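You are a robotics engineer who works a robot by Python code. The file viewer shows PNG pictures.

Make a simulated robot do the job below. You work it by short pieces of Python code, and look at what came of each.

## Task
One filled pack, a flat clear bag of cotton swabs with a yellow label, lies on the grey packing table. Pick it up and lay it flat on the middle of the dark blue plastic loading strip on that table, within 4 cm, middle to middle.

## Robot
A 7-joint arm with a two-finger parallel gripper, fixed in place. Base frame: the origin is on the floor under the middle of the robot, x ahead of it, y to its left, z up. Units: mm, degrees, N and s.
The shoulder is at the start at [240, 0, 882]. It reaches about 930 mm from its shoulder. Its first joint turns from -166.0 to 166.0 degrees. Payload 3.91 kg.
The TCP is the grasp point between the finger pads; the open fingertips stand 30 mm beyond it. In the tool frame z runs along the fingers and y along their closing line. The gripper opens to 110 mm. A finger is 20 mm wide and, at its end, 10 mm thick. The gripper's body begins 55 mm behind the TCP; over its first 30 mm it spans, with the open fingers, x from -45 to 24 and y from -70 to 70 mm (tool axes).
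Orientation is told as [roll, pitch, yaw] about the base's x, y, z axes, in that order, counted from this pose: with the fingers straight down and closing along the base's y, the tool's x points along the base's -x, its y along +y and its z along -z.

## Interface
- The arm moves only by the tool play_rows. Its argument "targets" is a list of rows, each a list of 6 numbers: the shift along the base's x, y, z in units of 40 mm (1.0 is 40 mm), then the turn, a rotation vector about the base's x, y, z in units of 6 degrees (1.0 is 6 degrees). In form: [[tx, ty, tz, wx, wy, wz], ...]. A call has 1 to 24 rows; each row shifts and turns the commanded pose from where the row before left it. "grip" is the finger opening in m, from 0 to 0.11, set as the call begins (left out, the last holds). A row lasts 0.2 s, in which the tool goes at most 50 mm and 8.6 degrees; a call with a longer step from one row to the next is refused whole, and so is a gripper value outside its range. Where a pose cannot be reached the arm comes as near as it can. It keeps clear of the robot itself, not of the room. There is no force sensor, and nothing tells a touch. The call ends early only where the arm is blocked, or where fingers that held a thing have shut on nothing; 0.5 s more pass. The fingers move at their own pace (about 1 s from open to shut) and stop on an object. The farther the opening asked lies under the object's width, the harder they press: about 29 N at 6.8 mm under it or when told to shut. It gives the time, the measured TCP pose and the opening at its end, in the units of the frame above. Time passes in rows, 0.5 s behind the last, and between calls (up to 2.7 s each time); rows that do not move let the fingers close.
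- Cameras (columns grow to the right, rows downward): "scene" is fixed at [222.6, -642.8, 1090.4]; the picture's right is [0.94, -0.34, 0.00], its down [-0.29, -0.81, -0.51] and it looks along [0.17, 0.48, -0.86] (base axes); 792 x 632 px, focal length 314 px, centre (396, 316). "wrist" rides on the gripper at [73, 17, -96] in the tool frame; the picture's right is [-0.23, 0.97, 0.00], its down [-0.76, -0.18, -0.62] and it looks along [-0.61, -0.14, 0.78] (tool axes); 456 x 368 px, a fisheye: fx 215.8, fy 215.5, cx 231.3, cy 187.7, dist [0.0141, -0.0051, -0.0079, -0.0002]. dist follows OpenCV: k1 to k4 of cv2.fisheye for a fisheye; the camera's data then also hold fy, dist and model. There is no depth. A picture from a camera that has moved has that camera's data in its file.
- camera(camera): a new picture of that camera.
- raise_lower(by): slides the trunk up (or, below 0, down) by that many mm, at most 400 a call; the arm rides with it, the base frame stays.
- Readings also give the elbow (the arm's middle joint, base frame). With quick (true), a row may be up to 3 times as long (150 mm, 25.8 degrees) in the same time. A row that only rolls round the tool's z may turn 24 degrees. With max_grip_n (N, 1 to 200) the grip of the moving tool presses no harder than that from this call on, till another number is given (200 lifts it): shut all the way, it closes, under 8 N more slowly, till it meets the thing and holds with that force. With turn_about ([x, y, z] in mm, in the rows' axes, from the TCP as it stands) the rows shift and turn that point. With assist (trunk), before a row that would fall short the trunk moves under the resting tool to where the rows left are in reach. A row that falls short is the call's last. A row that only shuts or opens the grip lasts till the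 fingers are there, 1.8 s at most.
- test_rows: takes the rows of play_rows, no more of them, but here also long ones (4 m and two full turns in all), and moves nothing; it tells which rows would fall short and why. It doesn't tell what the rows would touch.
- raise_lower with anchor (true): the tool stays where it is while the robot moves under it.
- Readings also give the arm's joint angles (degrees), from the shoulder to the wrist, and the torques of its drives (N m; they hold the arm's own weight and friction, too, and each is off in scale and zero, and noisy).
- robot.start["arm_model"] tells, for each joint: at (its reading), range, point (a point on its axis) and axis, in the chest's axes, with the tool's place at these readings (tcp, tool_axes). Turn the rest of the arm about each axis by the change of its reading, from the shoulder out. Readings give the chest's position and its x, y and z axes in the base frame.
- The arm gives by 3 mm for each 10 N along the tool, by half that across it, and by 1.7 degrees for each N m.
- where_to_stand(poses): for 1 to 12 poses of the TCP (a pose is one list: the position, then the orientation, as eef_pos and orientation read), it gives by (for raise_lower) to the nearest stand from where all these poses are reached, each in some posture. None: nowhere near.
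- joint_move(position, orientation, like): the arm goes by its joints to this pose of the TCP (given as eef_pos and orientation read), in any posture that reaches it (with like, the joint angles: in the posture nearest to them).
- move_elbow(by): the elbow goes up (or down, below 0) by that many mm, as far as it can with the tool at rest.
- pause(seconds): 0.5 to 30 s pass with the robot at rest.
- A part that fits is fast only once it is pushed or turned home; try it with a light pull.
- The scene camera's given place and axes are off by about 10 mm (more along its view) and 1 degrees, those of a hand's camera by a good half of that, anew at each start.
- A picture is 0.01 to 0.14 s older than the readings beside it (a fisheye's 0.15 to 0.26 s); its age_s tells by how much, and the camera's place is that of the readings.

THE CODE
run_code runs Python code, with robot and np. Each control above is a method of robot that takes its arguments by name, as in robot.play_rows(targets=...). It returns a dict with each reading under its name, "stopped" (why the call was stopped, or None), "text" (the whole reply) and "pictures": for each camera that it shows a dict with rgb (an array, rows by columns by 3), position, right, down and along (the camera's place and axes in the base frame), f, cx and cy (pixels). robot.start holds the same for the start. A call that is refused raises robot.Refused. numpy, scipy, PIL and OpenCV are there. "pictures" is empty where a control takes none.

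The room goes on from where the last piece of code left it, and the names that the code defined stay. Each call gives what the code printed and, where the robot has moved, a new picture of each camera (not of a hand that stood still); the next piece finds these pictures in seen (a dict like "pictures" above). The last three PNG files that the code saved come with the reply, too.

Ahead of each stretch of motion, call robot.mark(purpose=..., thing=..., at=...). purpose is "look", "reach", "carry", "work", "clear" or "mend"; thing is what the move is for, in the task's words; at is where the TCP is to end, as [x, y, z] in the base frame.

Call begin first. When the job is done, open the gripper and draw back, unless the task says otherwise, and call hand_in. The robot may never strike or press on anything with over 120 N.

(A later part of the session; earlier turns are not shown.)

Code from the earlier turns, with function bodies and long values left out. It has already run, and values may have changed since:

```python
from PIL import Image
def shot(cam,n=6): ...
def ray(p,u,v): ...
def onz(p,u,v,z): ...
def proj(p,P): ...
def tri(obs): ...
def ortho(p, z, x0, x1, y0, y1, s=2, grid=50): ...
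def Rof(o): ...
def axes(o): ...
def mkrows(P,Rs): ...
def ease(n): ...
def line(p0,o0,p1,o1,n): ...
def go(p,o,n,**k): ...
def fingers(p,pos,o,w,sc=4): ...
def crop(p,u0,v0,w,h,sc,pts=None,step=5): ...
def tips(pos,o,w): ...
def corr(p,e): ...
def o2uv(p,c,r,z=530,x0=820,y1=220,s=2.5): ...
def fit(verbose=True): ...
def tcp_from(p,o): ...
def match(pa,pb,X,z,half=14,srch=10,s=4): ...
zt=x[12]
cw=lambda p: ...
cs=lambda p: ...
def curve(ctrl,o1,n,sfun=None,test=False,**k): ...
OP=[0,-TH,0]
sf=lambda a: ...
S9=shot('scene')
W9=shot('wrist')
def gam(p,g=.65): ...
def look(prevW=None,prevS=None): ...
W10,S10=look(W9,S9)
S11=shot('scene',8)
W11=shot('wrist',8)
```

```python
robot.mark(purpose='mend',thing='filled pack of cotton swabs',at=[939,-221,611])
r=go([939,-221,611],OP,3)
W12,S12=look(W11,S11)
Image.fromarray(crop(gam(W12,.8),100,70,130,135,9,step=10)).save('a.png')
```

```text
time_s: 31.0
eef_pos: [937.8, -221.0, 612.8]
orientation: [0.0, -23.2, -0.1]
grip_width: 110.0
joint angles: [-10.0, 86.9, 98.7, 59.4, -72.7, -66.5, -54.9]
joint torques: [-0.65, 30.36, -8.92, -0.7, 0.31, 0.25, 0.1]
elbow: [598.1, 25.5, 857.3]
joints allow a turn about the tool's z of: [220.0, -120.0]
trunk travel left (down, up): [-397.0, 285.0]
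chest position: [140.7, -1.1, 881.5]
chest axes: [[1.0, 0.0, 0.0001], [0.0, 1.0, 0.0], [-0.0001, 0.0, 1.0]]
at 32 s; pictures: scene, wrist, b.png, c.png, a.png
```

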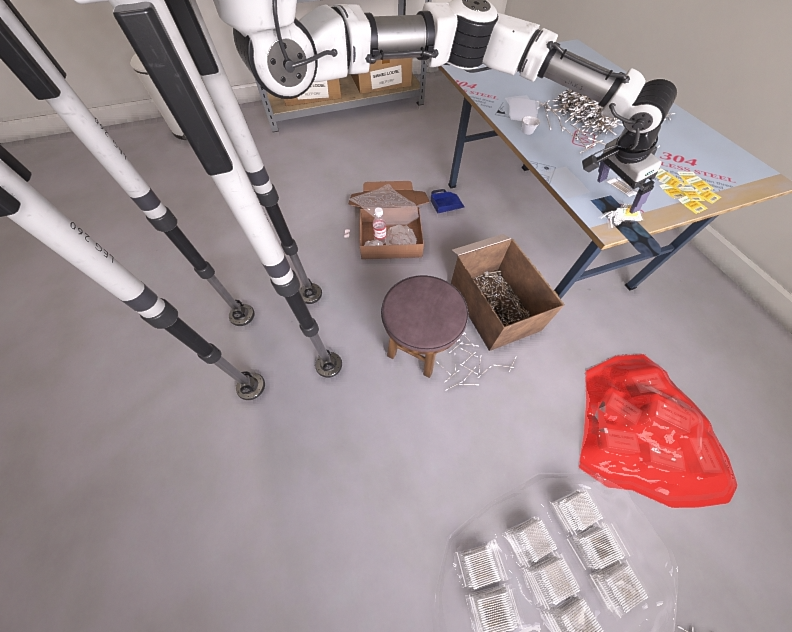

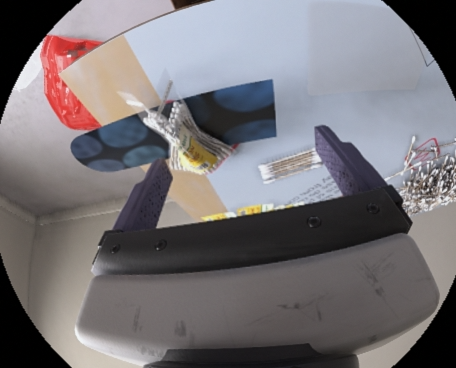

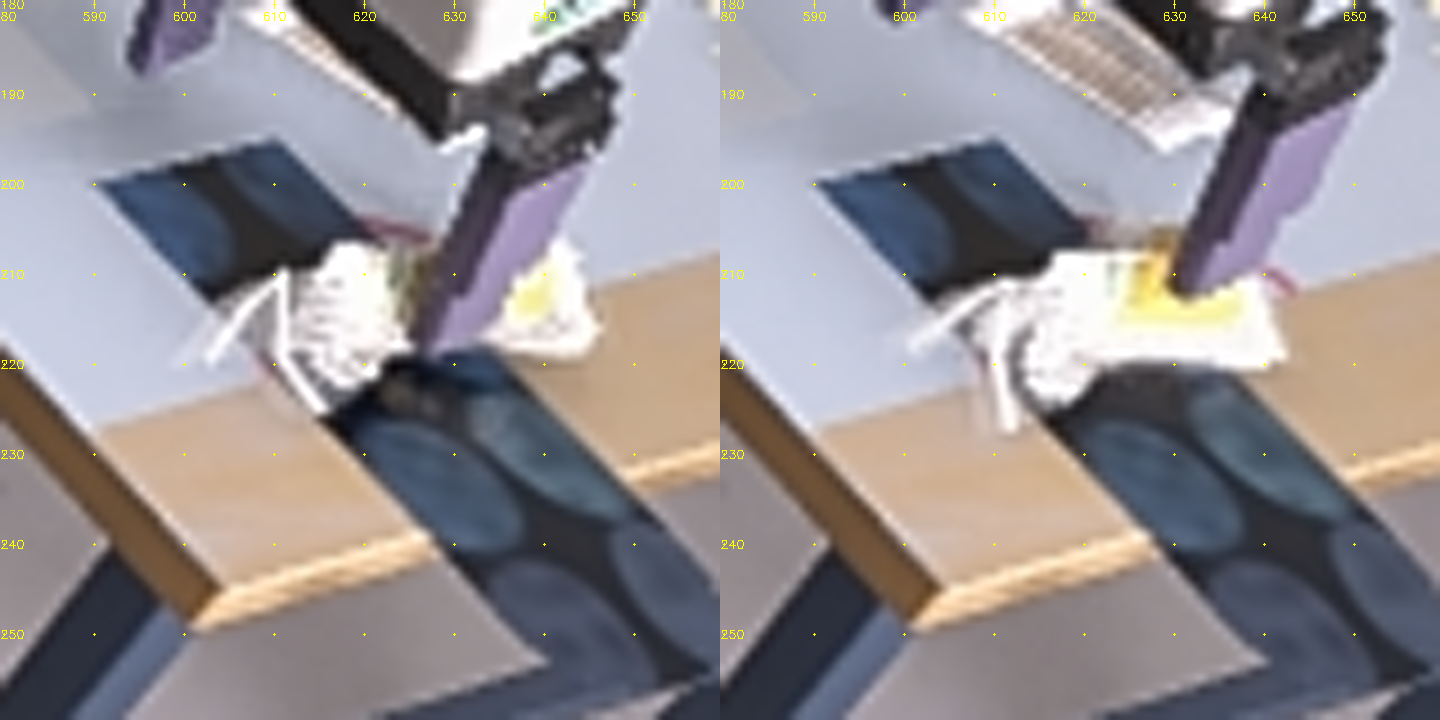

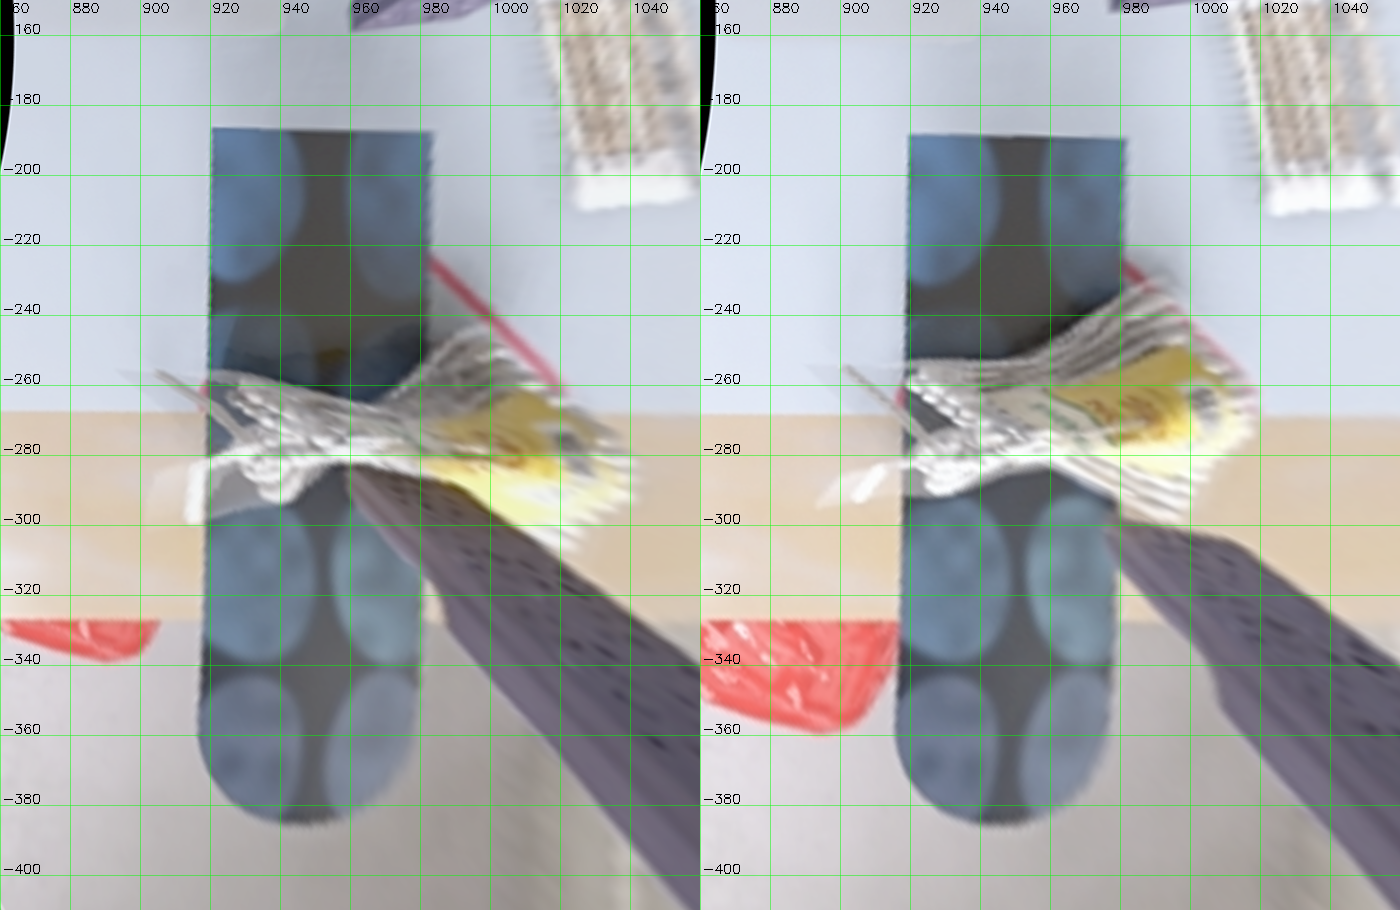

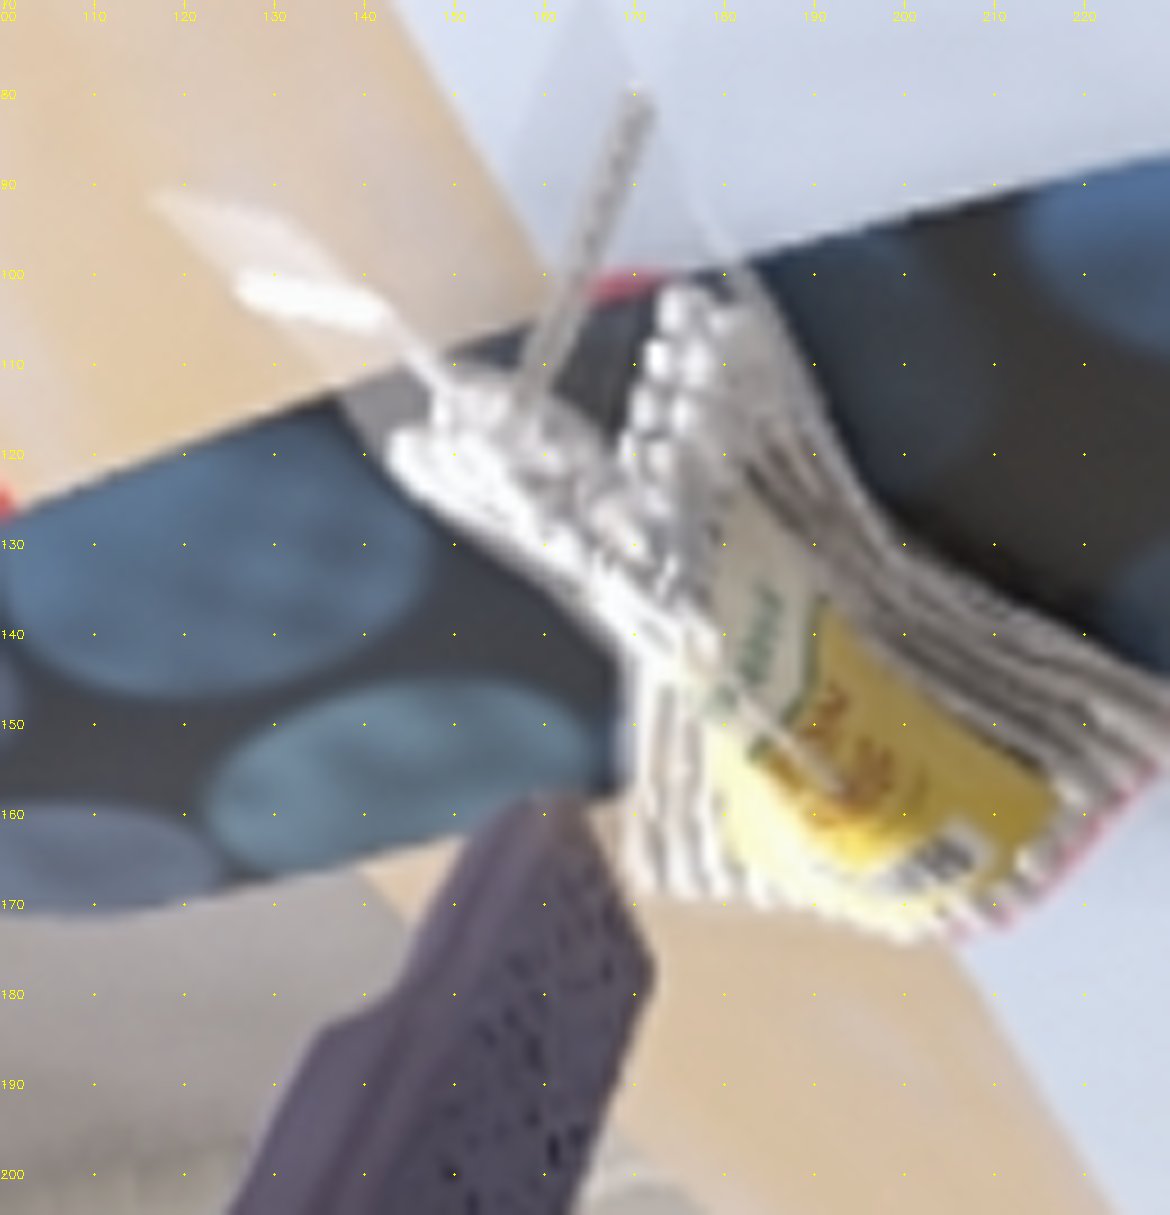

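```python
r=robot.pause(seconds=3);print(r['time_s'])
W13,S13=look(W12,S12)
Image.fromarray(crop(gam(W13,.8),100,60,150,135,9,step=10)).save('a.png')
```

```text
34.9
at 35 s; pictures: scene, wrist, b.png, c.png, a.png
```

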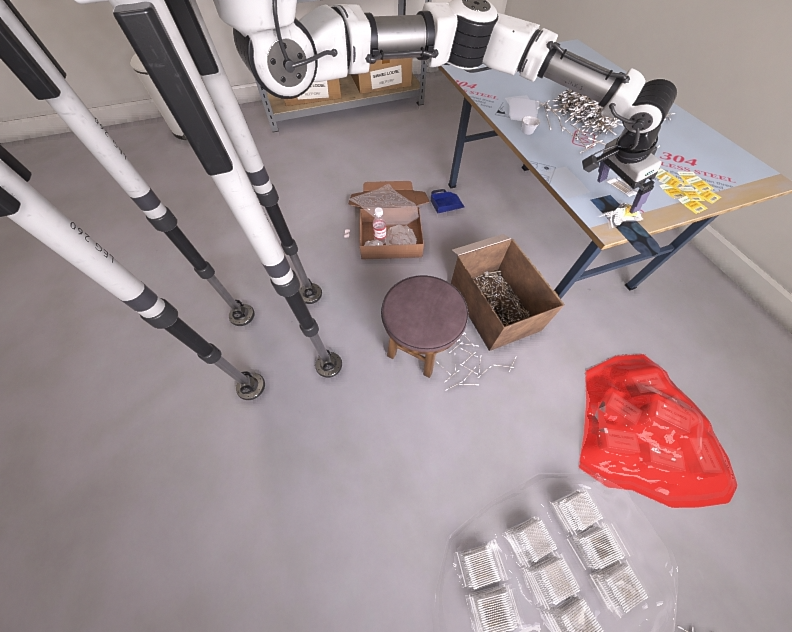

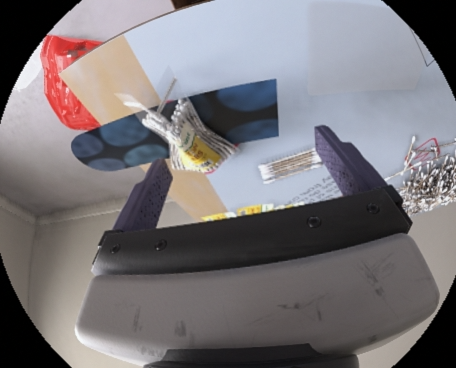

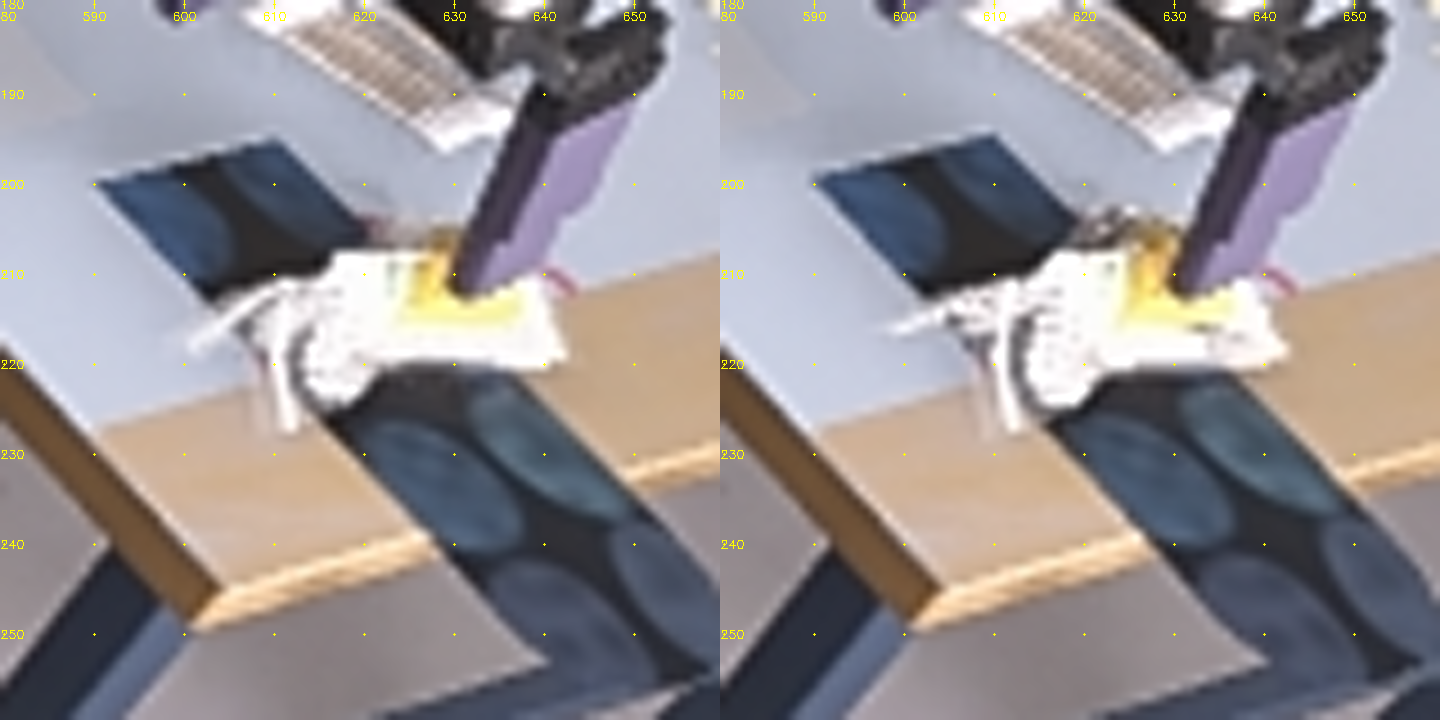

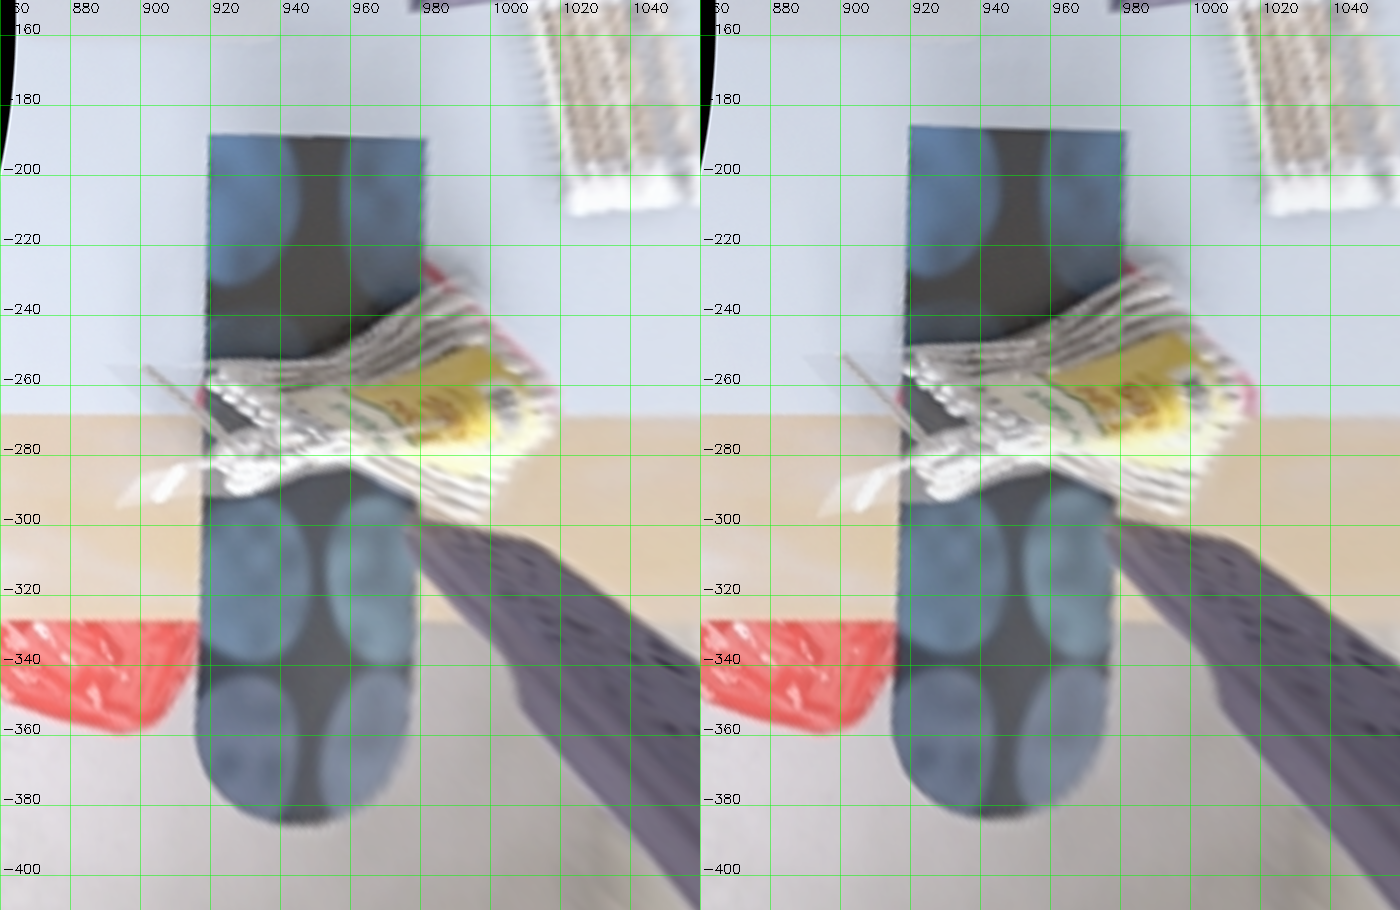

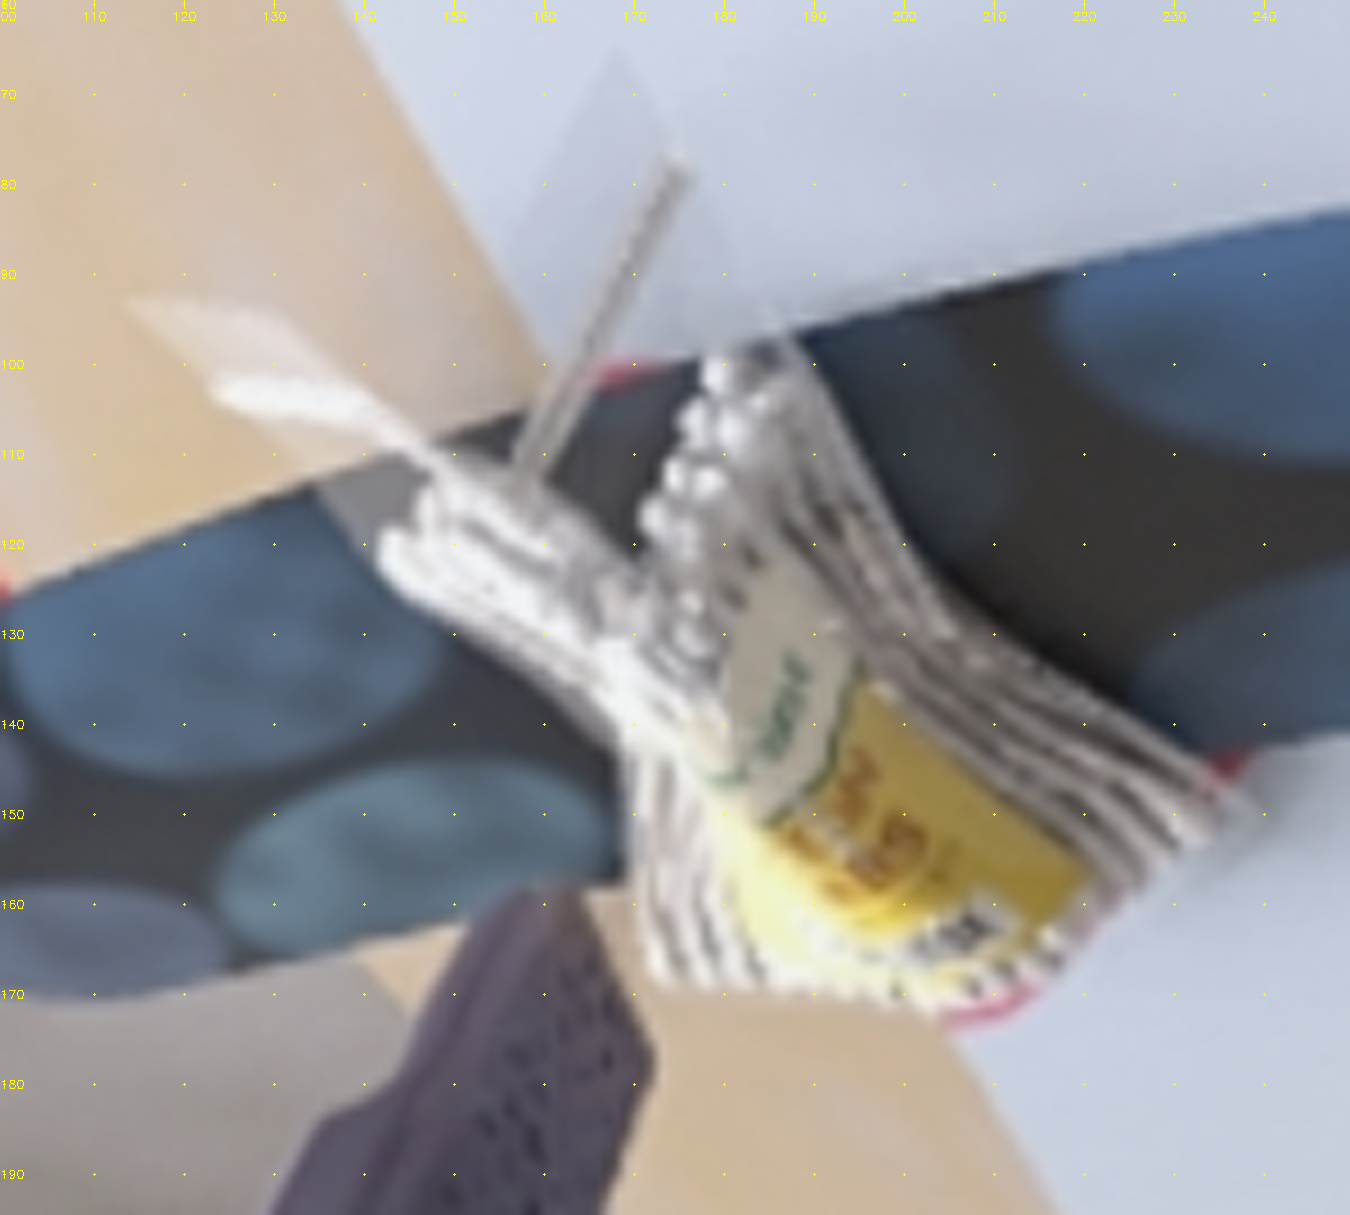

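```python
import time
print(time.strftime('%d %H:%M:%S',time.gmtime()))
r=robot.pause(seconds=12);print(r['time_s'])
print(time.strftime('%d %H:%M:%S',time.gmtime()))
W14,S14=look(W13,S13)
Image.fromarray(crop(gam(W14,.8),100,60,150,135,9,step=10)).save('a.png')
```

```text
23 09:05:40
46.9
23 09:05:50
at 47 s; pictures: scene, wrist, b.png, c.png, a.png
```

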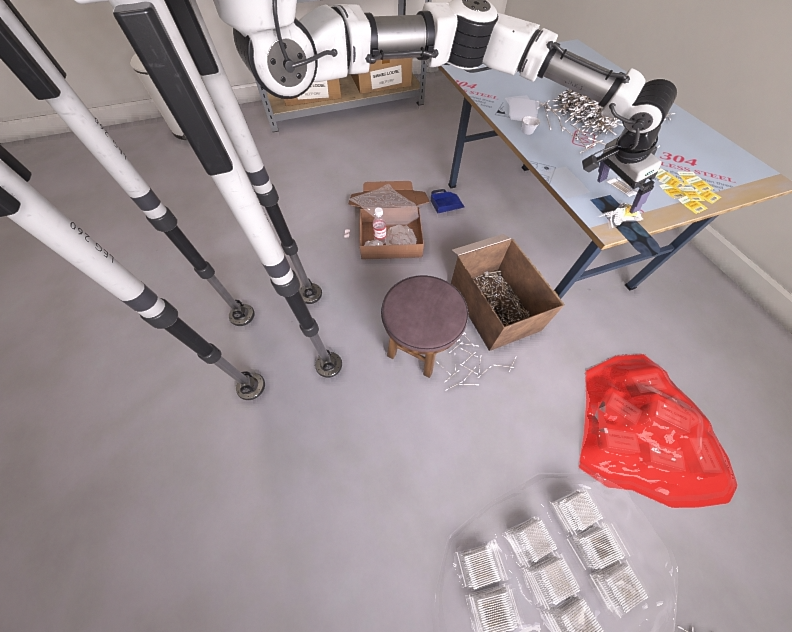

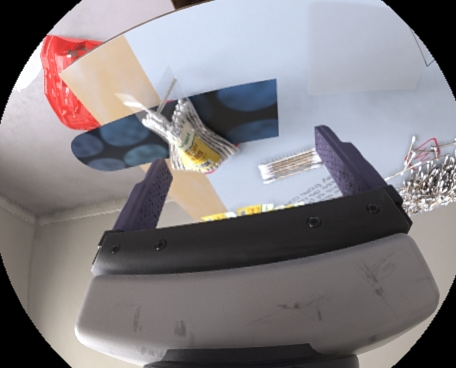

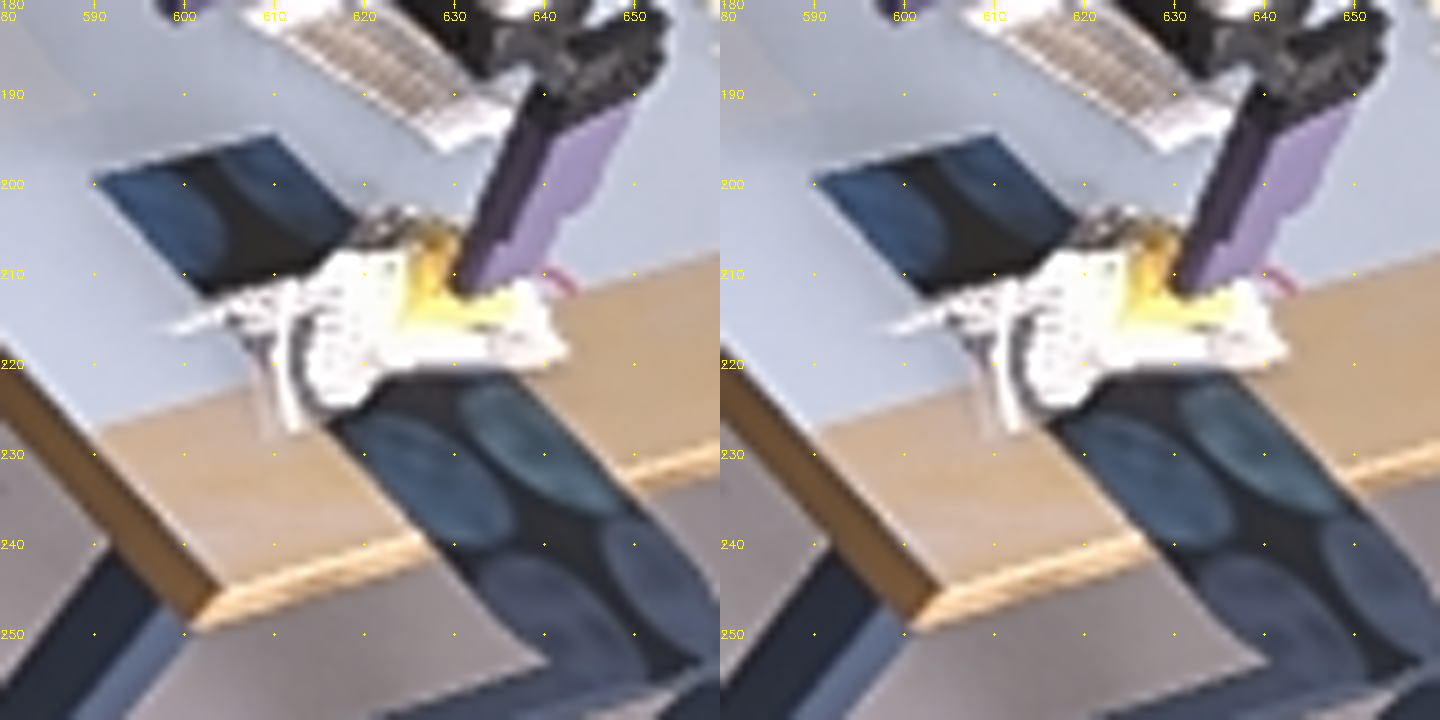

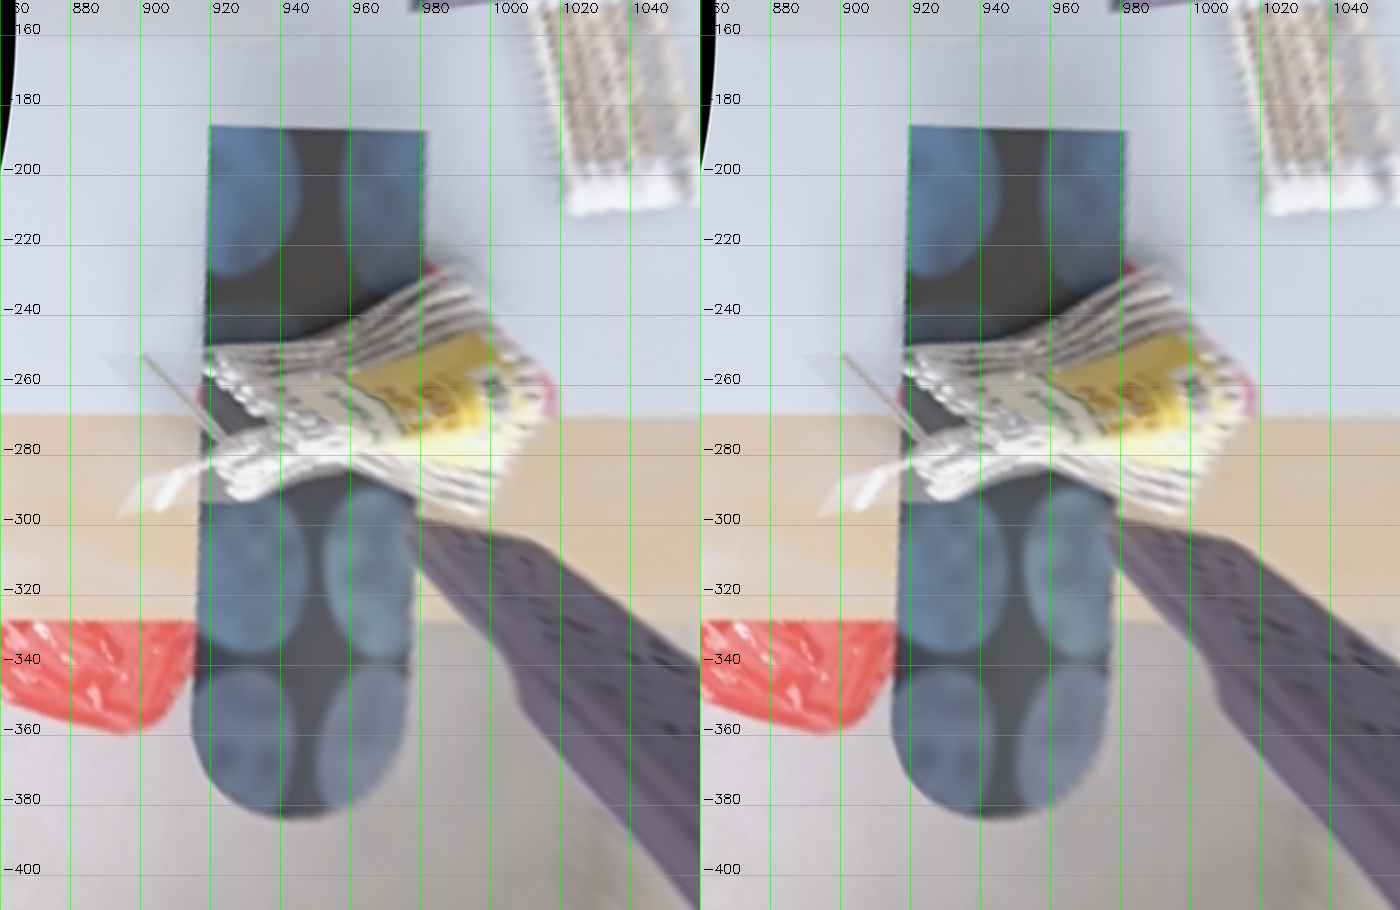

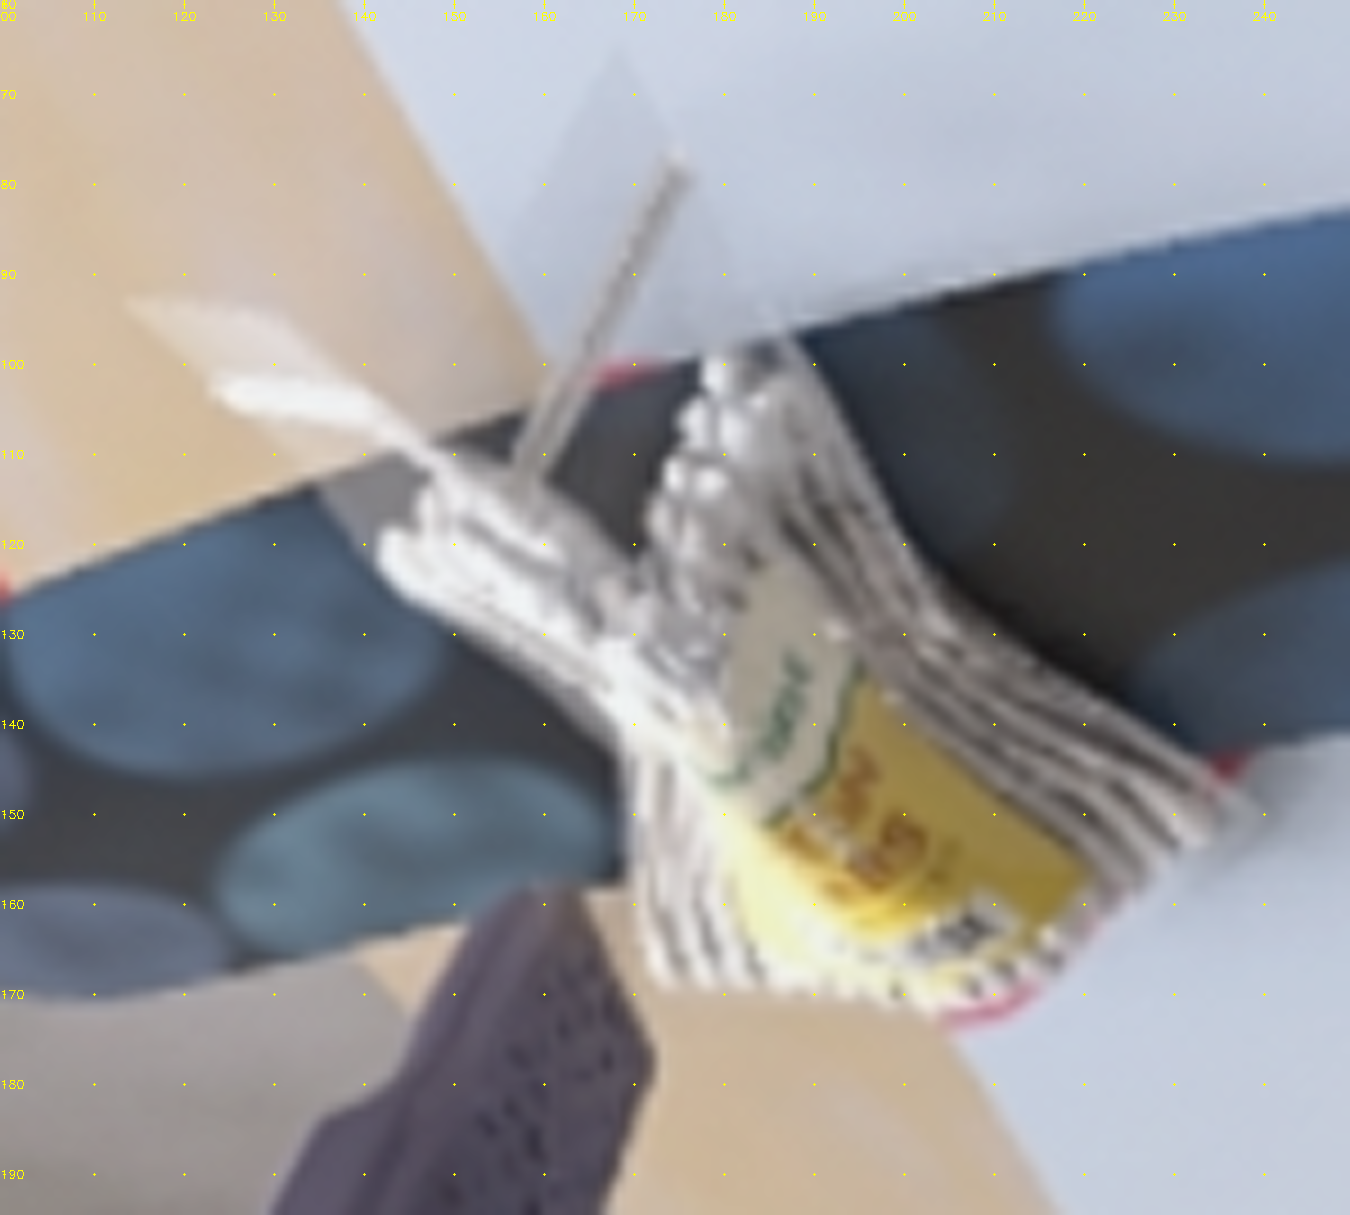

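```python
a,b=cw(W14),cs(S14)
for n,w,sc in (('zip apex',(156,117),(611.3,211.8)),('zip R',(175,77),(598.3,216.3)),('zip L',(123,102),(611.8,227)),('tips apex',(171,133),(616.5,208)),('green apex',(181,149),(623,208.5)),('waist L',(169,142),(624,221)),('far L',(172,168),(642,219))):
    print(n,tri([(a,*w),(b,*sc)]))
print(a['position'])
print(tips([938.5,-221,612],OP,110)[:4])
```

```text
zip apex (array([ 902.97, -261.73,  579.65]), [2.2284076382454865, 2.228407638245327])
zip R (array([ 893.69, -247.28,  555.99]), [2.7403109758181916, 2.740310975818243])
zip L (array([ 897.79, -289.22,  557.39]), [1.7931373438207525, 1.7931373438204206])
tips apex (array([ 916.9 , -257.94,  583.38]), [1.1533820829497652, 1.153382082949874])
green apex (array([ 938.13, -260.56,  578.48]), [1.6151474056149333, 1.6151474056150508])
waist L (array([ 949.88, -278.11,  552.9 ]), [4.229862822630905, 4.229862822631035])
far L (array([ 984.63, -291.28,  557.72]), [1.0012453405496817, 1.0012453405498674])
[ 831.74 -209.76  678.65]
[[ 959.43 -276.    588.29]
 [ 941.02 -276.    580.48]
 [ 941.02 -286.    580.48]
 [ 959.43 -286.    588.29]]
at 47 s; pictures: none, as the robot has not moved
```

```python
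robot.mark(purpose='mend',thing='filled pack of cotton swabs',at=[943,-261.5,600])
r=curve([[939,-225,630],[943,-261.5,619]],OP,6,grip=0.001)
W15,S15=look(W14,S14)
r=go([943,-261.5,600],OP,5)
W16,S16=look(W15,S15)
```

```text
time_s: 48.7
eef_pos: [942.6, -261.3, 619.6]
orientation: [0.0, -22.9, 0.0]
grip_width: 81.4
joint angles: [-3.0, 87.1, 98.1, 51.7, -74.3, -67.2, -53.5]
joint torques: [-0.98, 30.86, -7.92, -0.6, 0.48, 0.41, 0.1]
elbow: [604.6, -17.4, 859.3]
joints allow a turn about the tool's z of: [220.0, -120.0]
trunk travel left (down, up): [-397.0, 285.0]
chest position: [140.7, -1.1, 881.9]
chest axes: [[1.0, -0.0001, 0.0], [0.0001, 1.0, 0.0], [0.0, 0.0, 1.0]]
time_s: 53.7
eef_pos: [942.8, -261.5, 600.2]
orientation: [0.0, -22.9, 0.3]
grip_width: 0.0
joint angles: [-2.5, 85.3, 98.2, 50.4, -73.1, -66.0, -53.8]
joint torques: [-0.49, 31.18, -7.5, -0.52, 0.46, 0.32, 0.07]
elbow: [601.9, -20.9, 848.2]
joints allow a turn about the tool's z of: [220.0, -120.0]
trunk travel left (down, up): [-397.0, 285.0]
chest position: [140.7, -1.1, 881.9]
chest axes: [[1.0, 0.0, -0.0001], [0.0, 1.0, 0.0], [0.0001, 0.0, 1.0]]
at 54 s; pictures: scene, wrist, a.png, b.png, c.png
```

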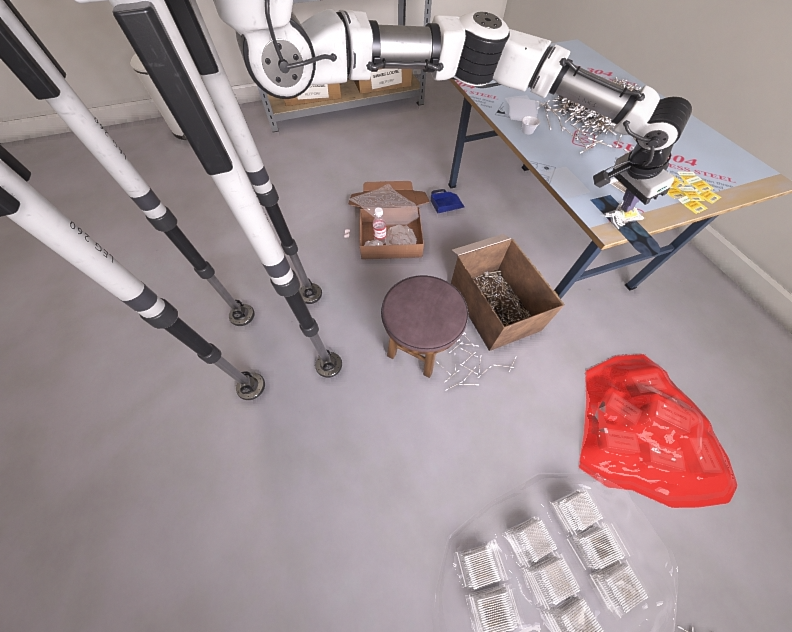

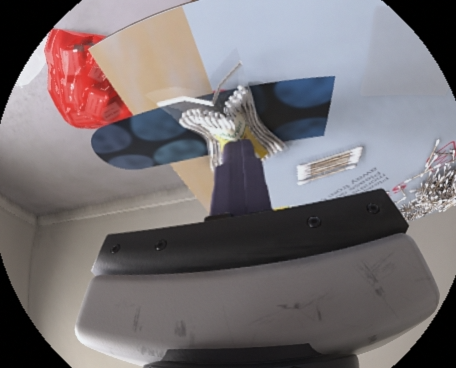

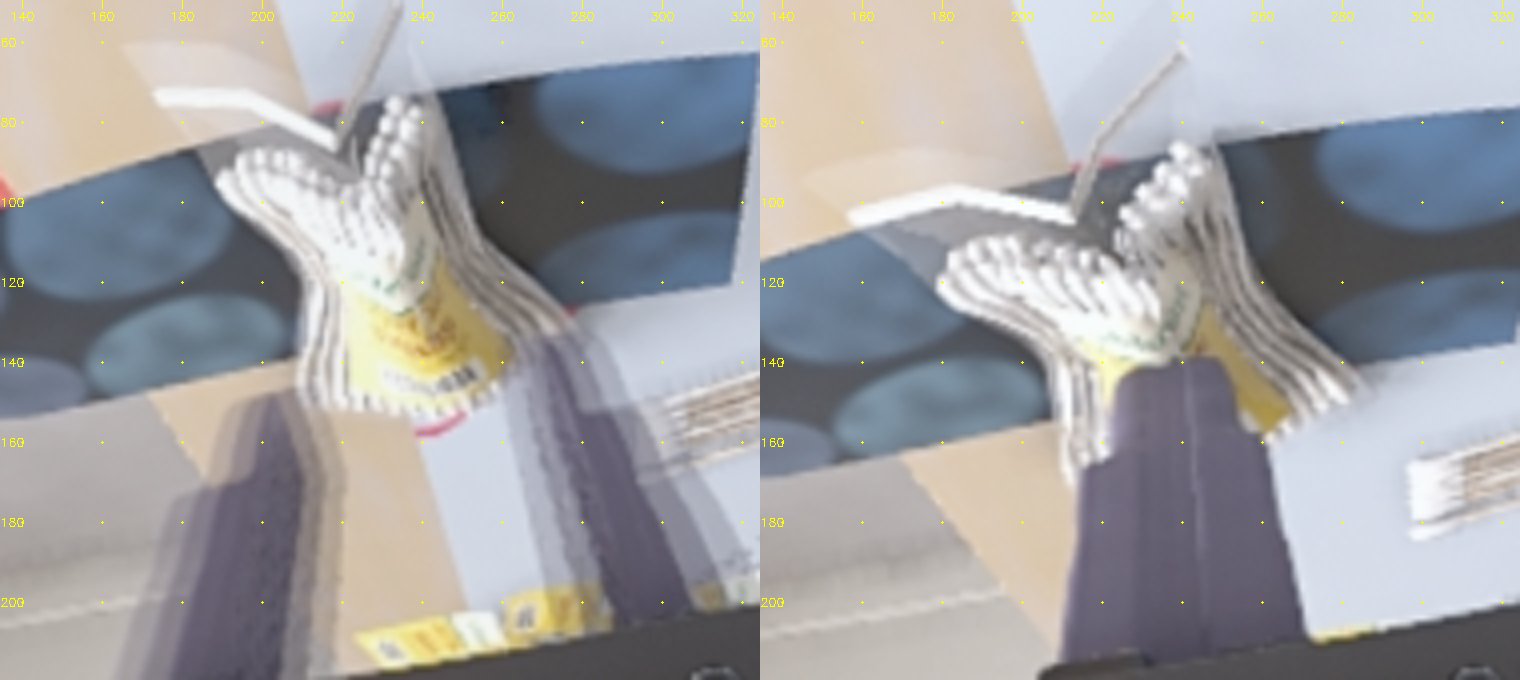

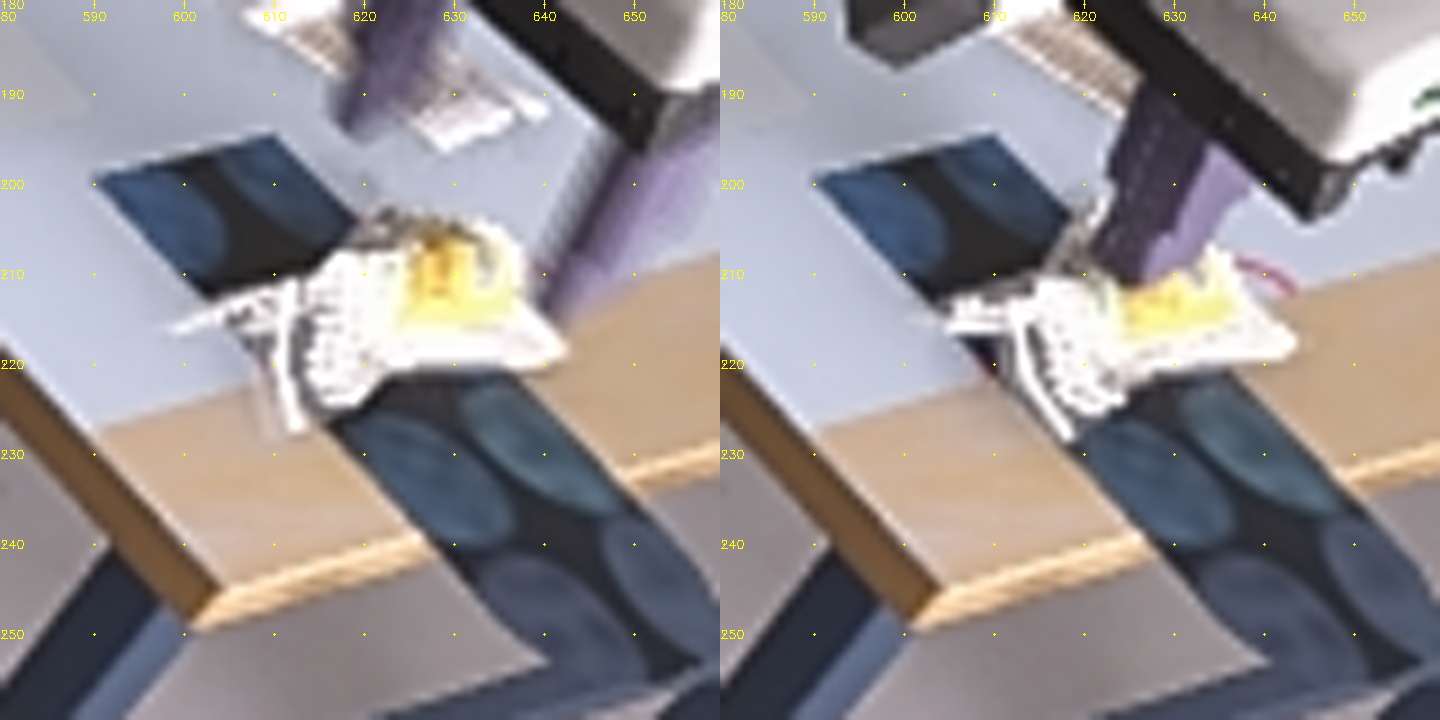

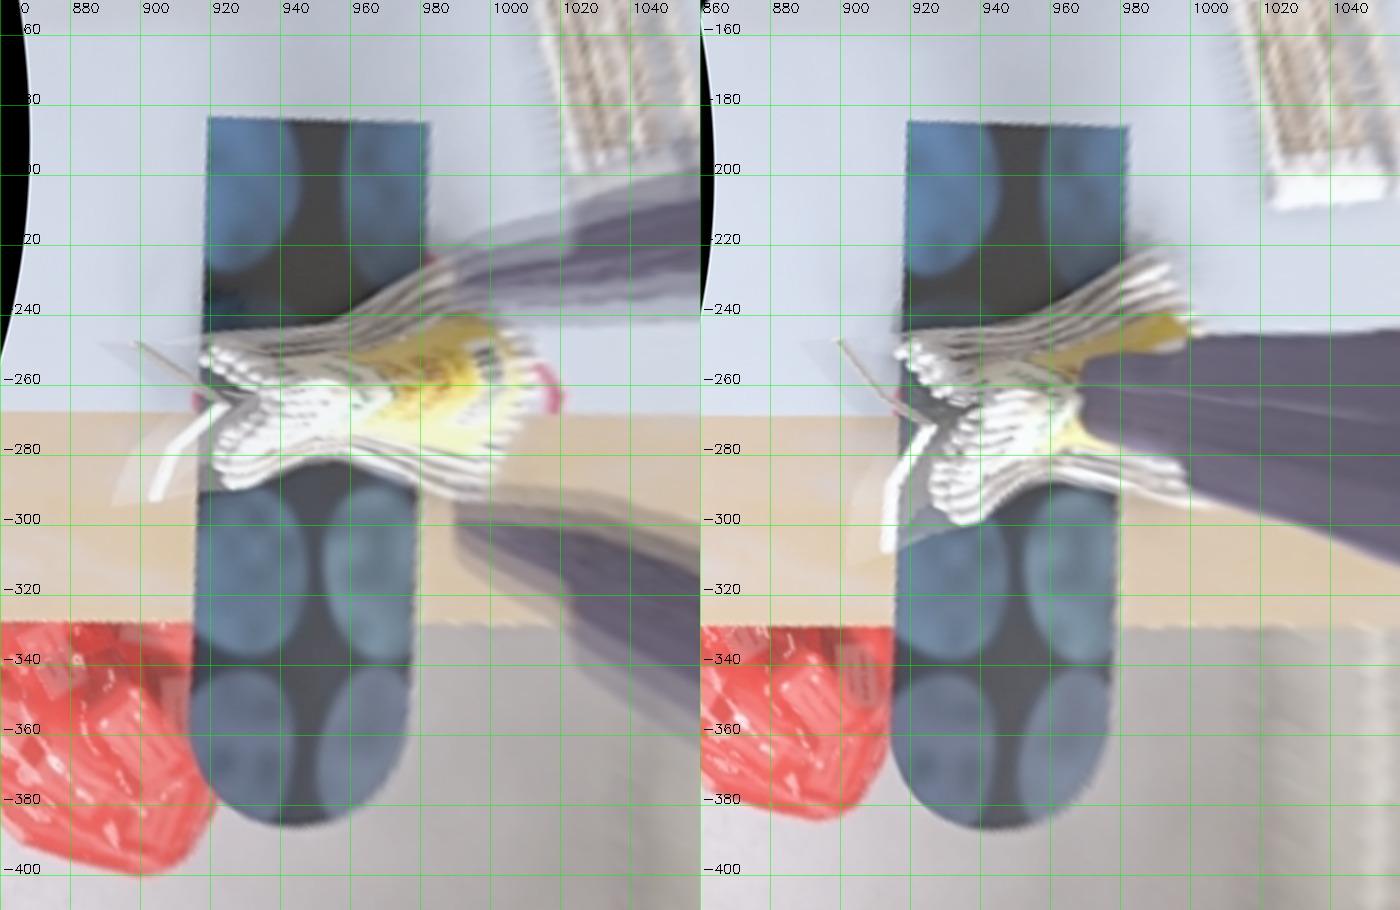

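```python
robot.mark(purpose='mend',thing='filled pack of cotton swabs',at=[930,-263,618])
r=curve([[943,-261.5,618],[930,-263,618]],OP,3)
W17,S17=look(W16,S16)
```

```text
time_s: 55.1
eef_pos: [927.6, -263.7, 619.0]
orientation: [-0.1, -23.0, 0.2]
grip_width: 0.0
joint angles: [-5.0, 87.6, 99.2, 56.9, -73.6, -67.6, -57.5]
joint torques: [-0.62, 30.75, -8.82, -1.09, 0.41, 0.2, 0.11]
elbow: [603.7, -4.1, 864.5]
joints allow a turn about the tool's z of: [230.0, -120.0]
trunk travel left (down, up): [-397.0, 285.0]
chest position: [139.4, 0.1, 883.1]
chest axes: [[1.0, 0.0, -0.0001], [0.0, 1.0, -0.0001], [0.0001, 0.0001, 1.0]]
at 55 s; pictures: scene, wrist, a.png, b.png, c.png
```

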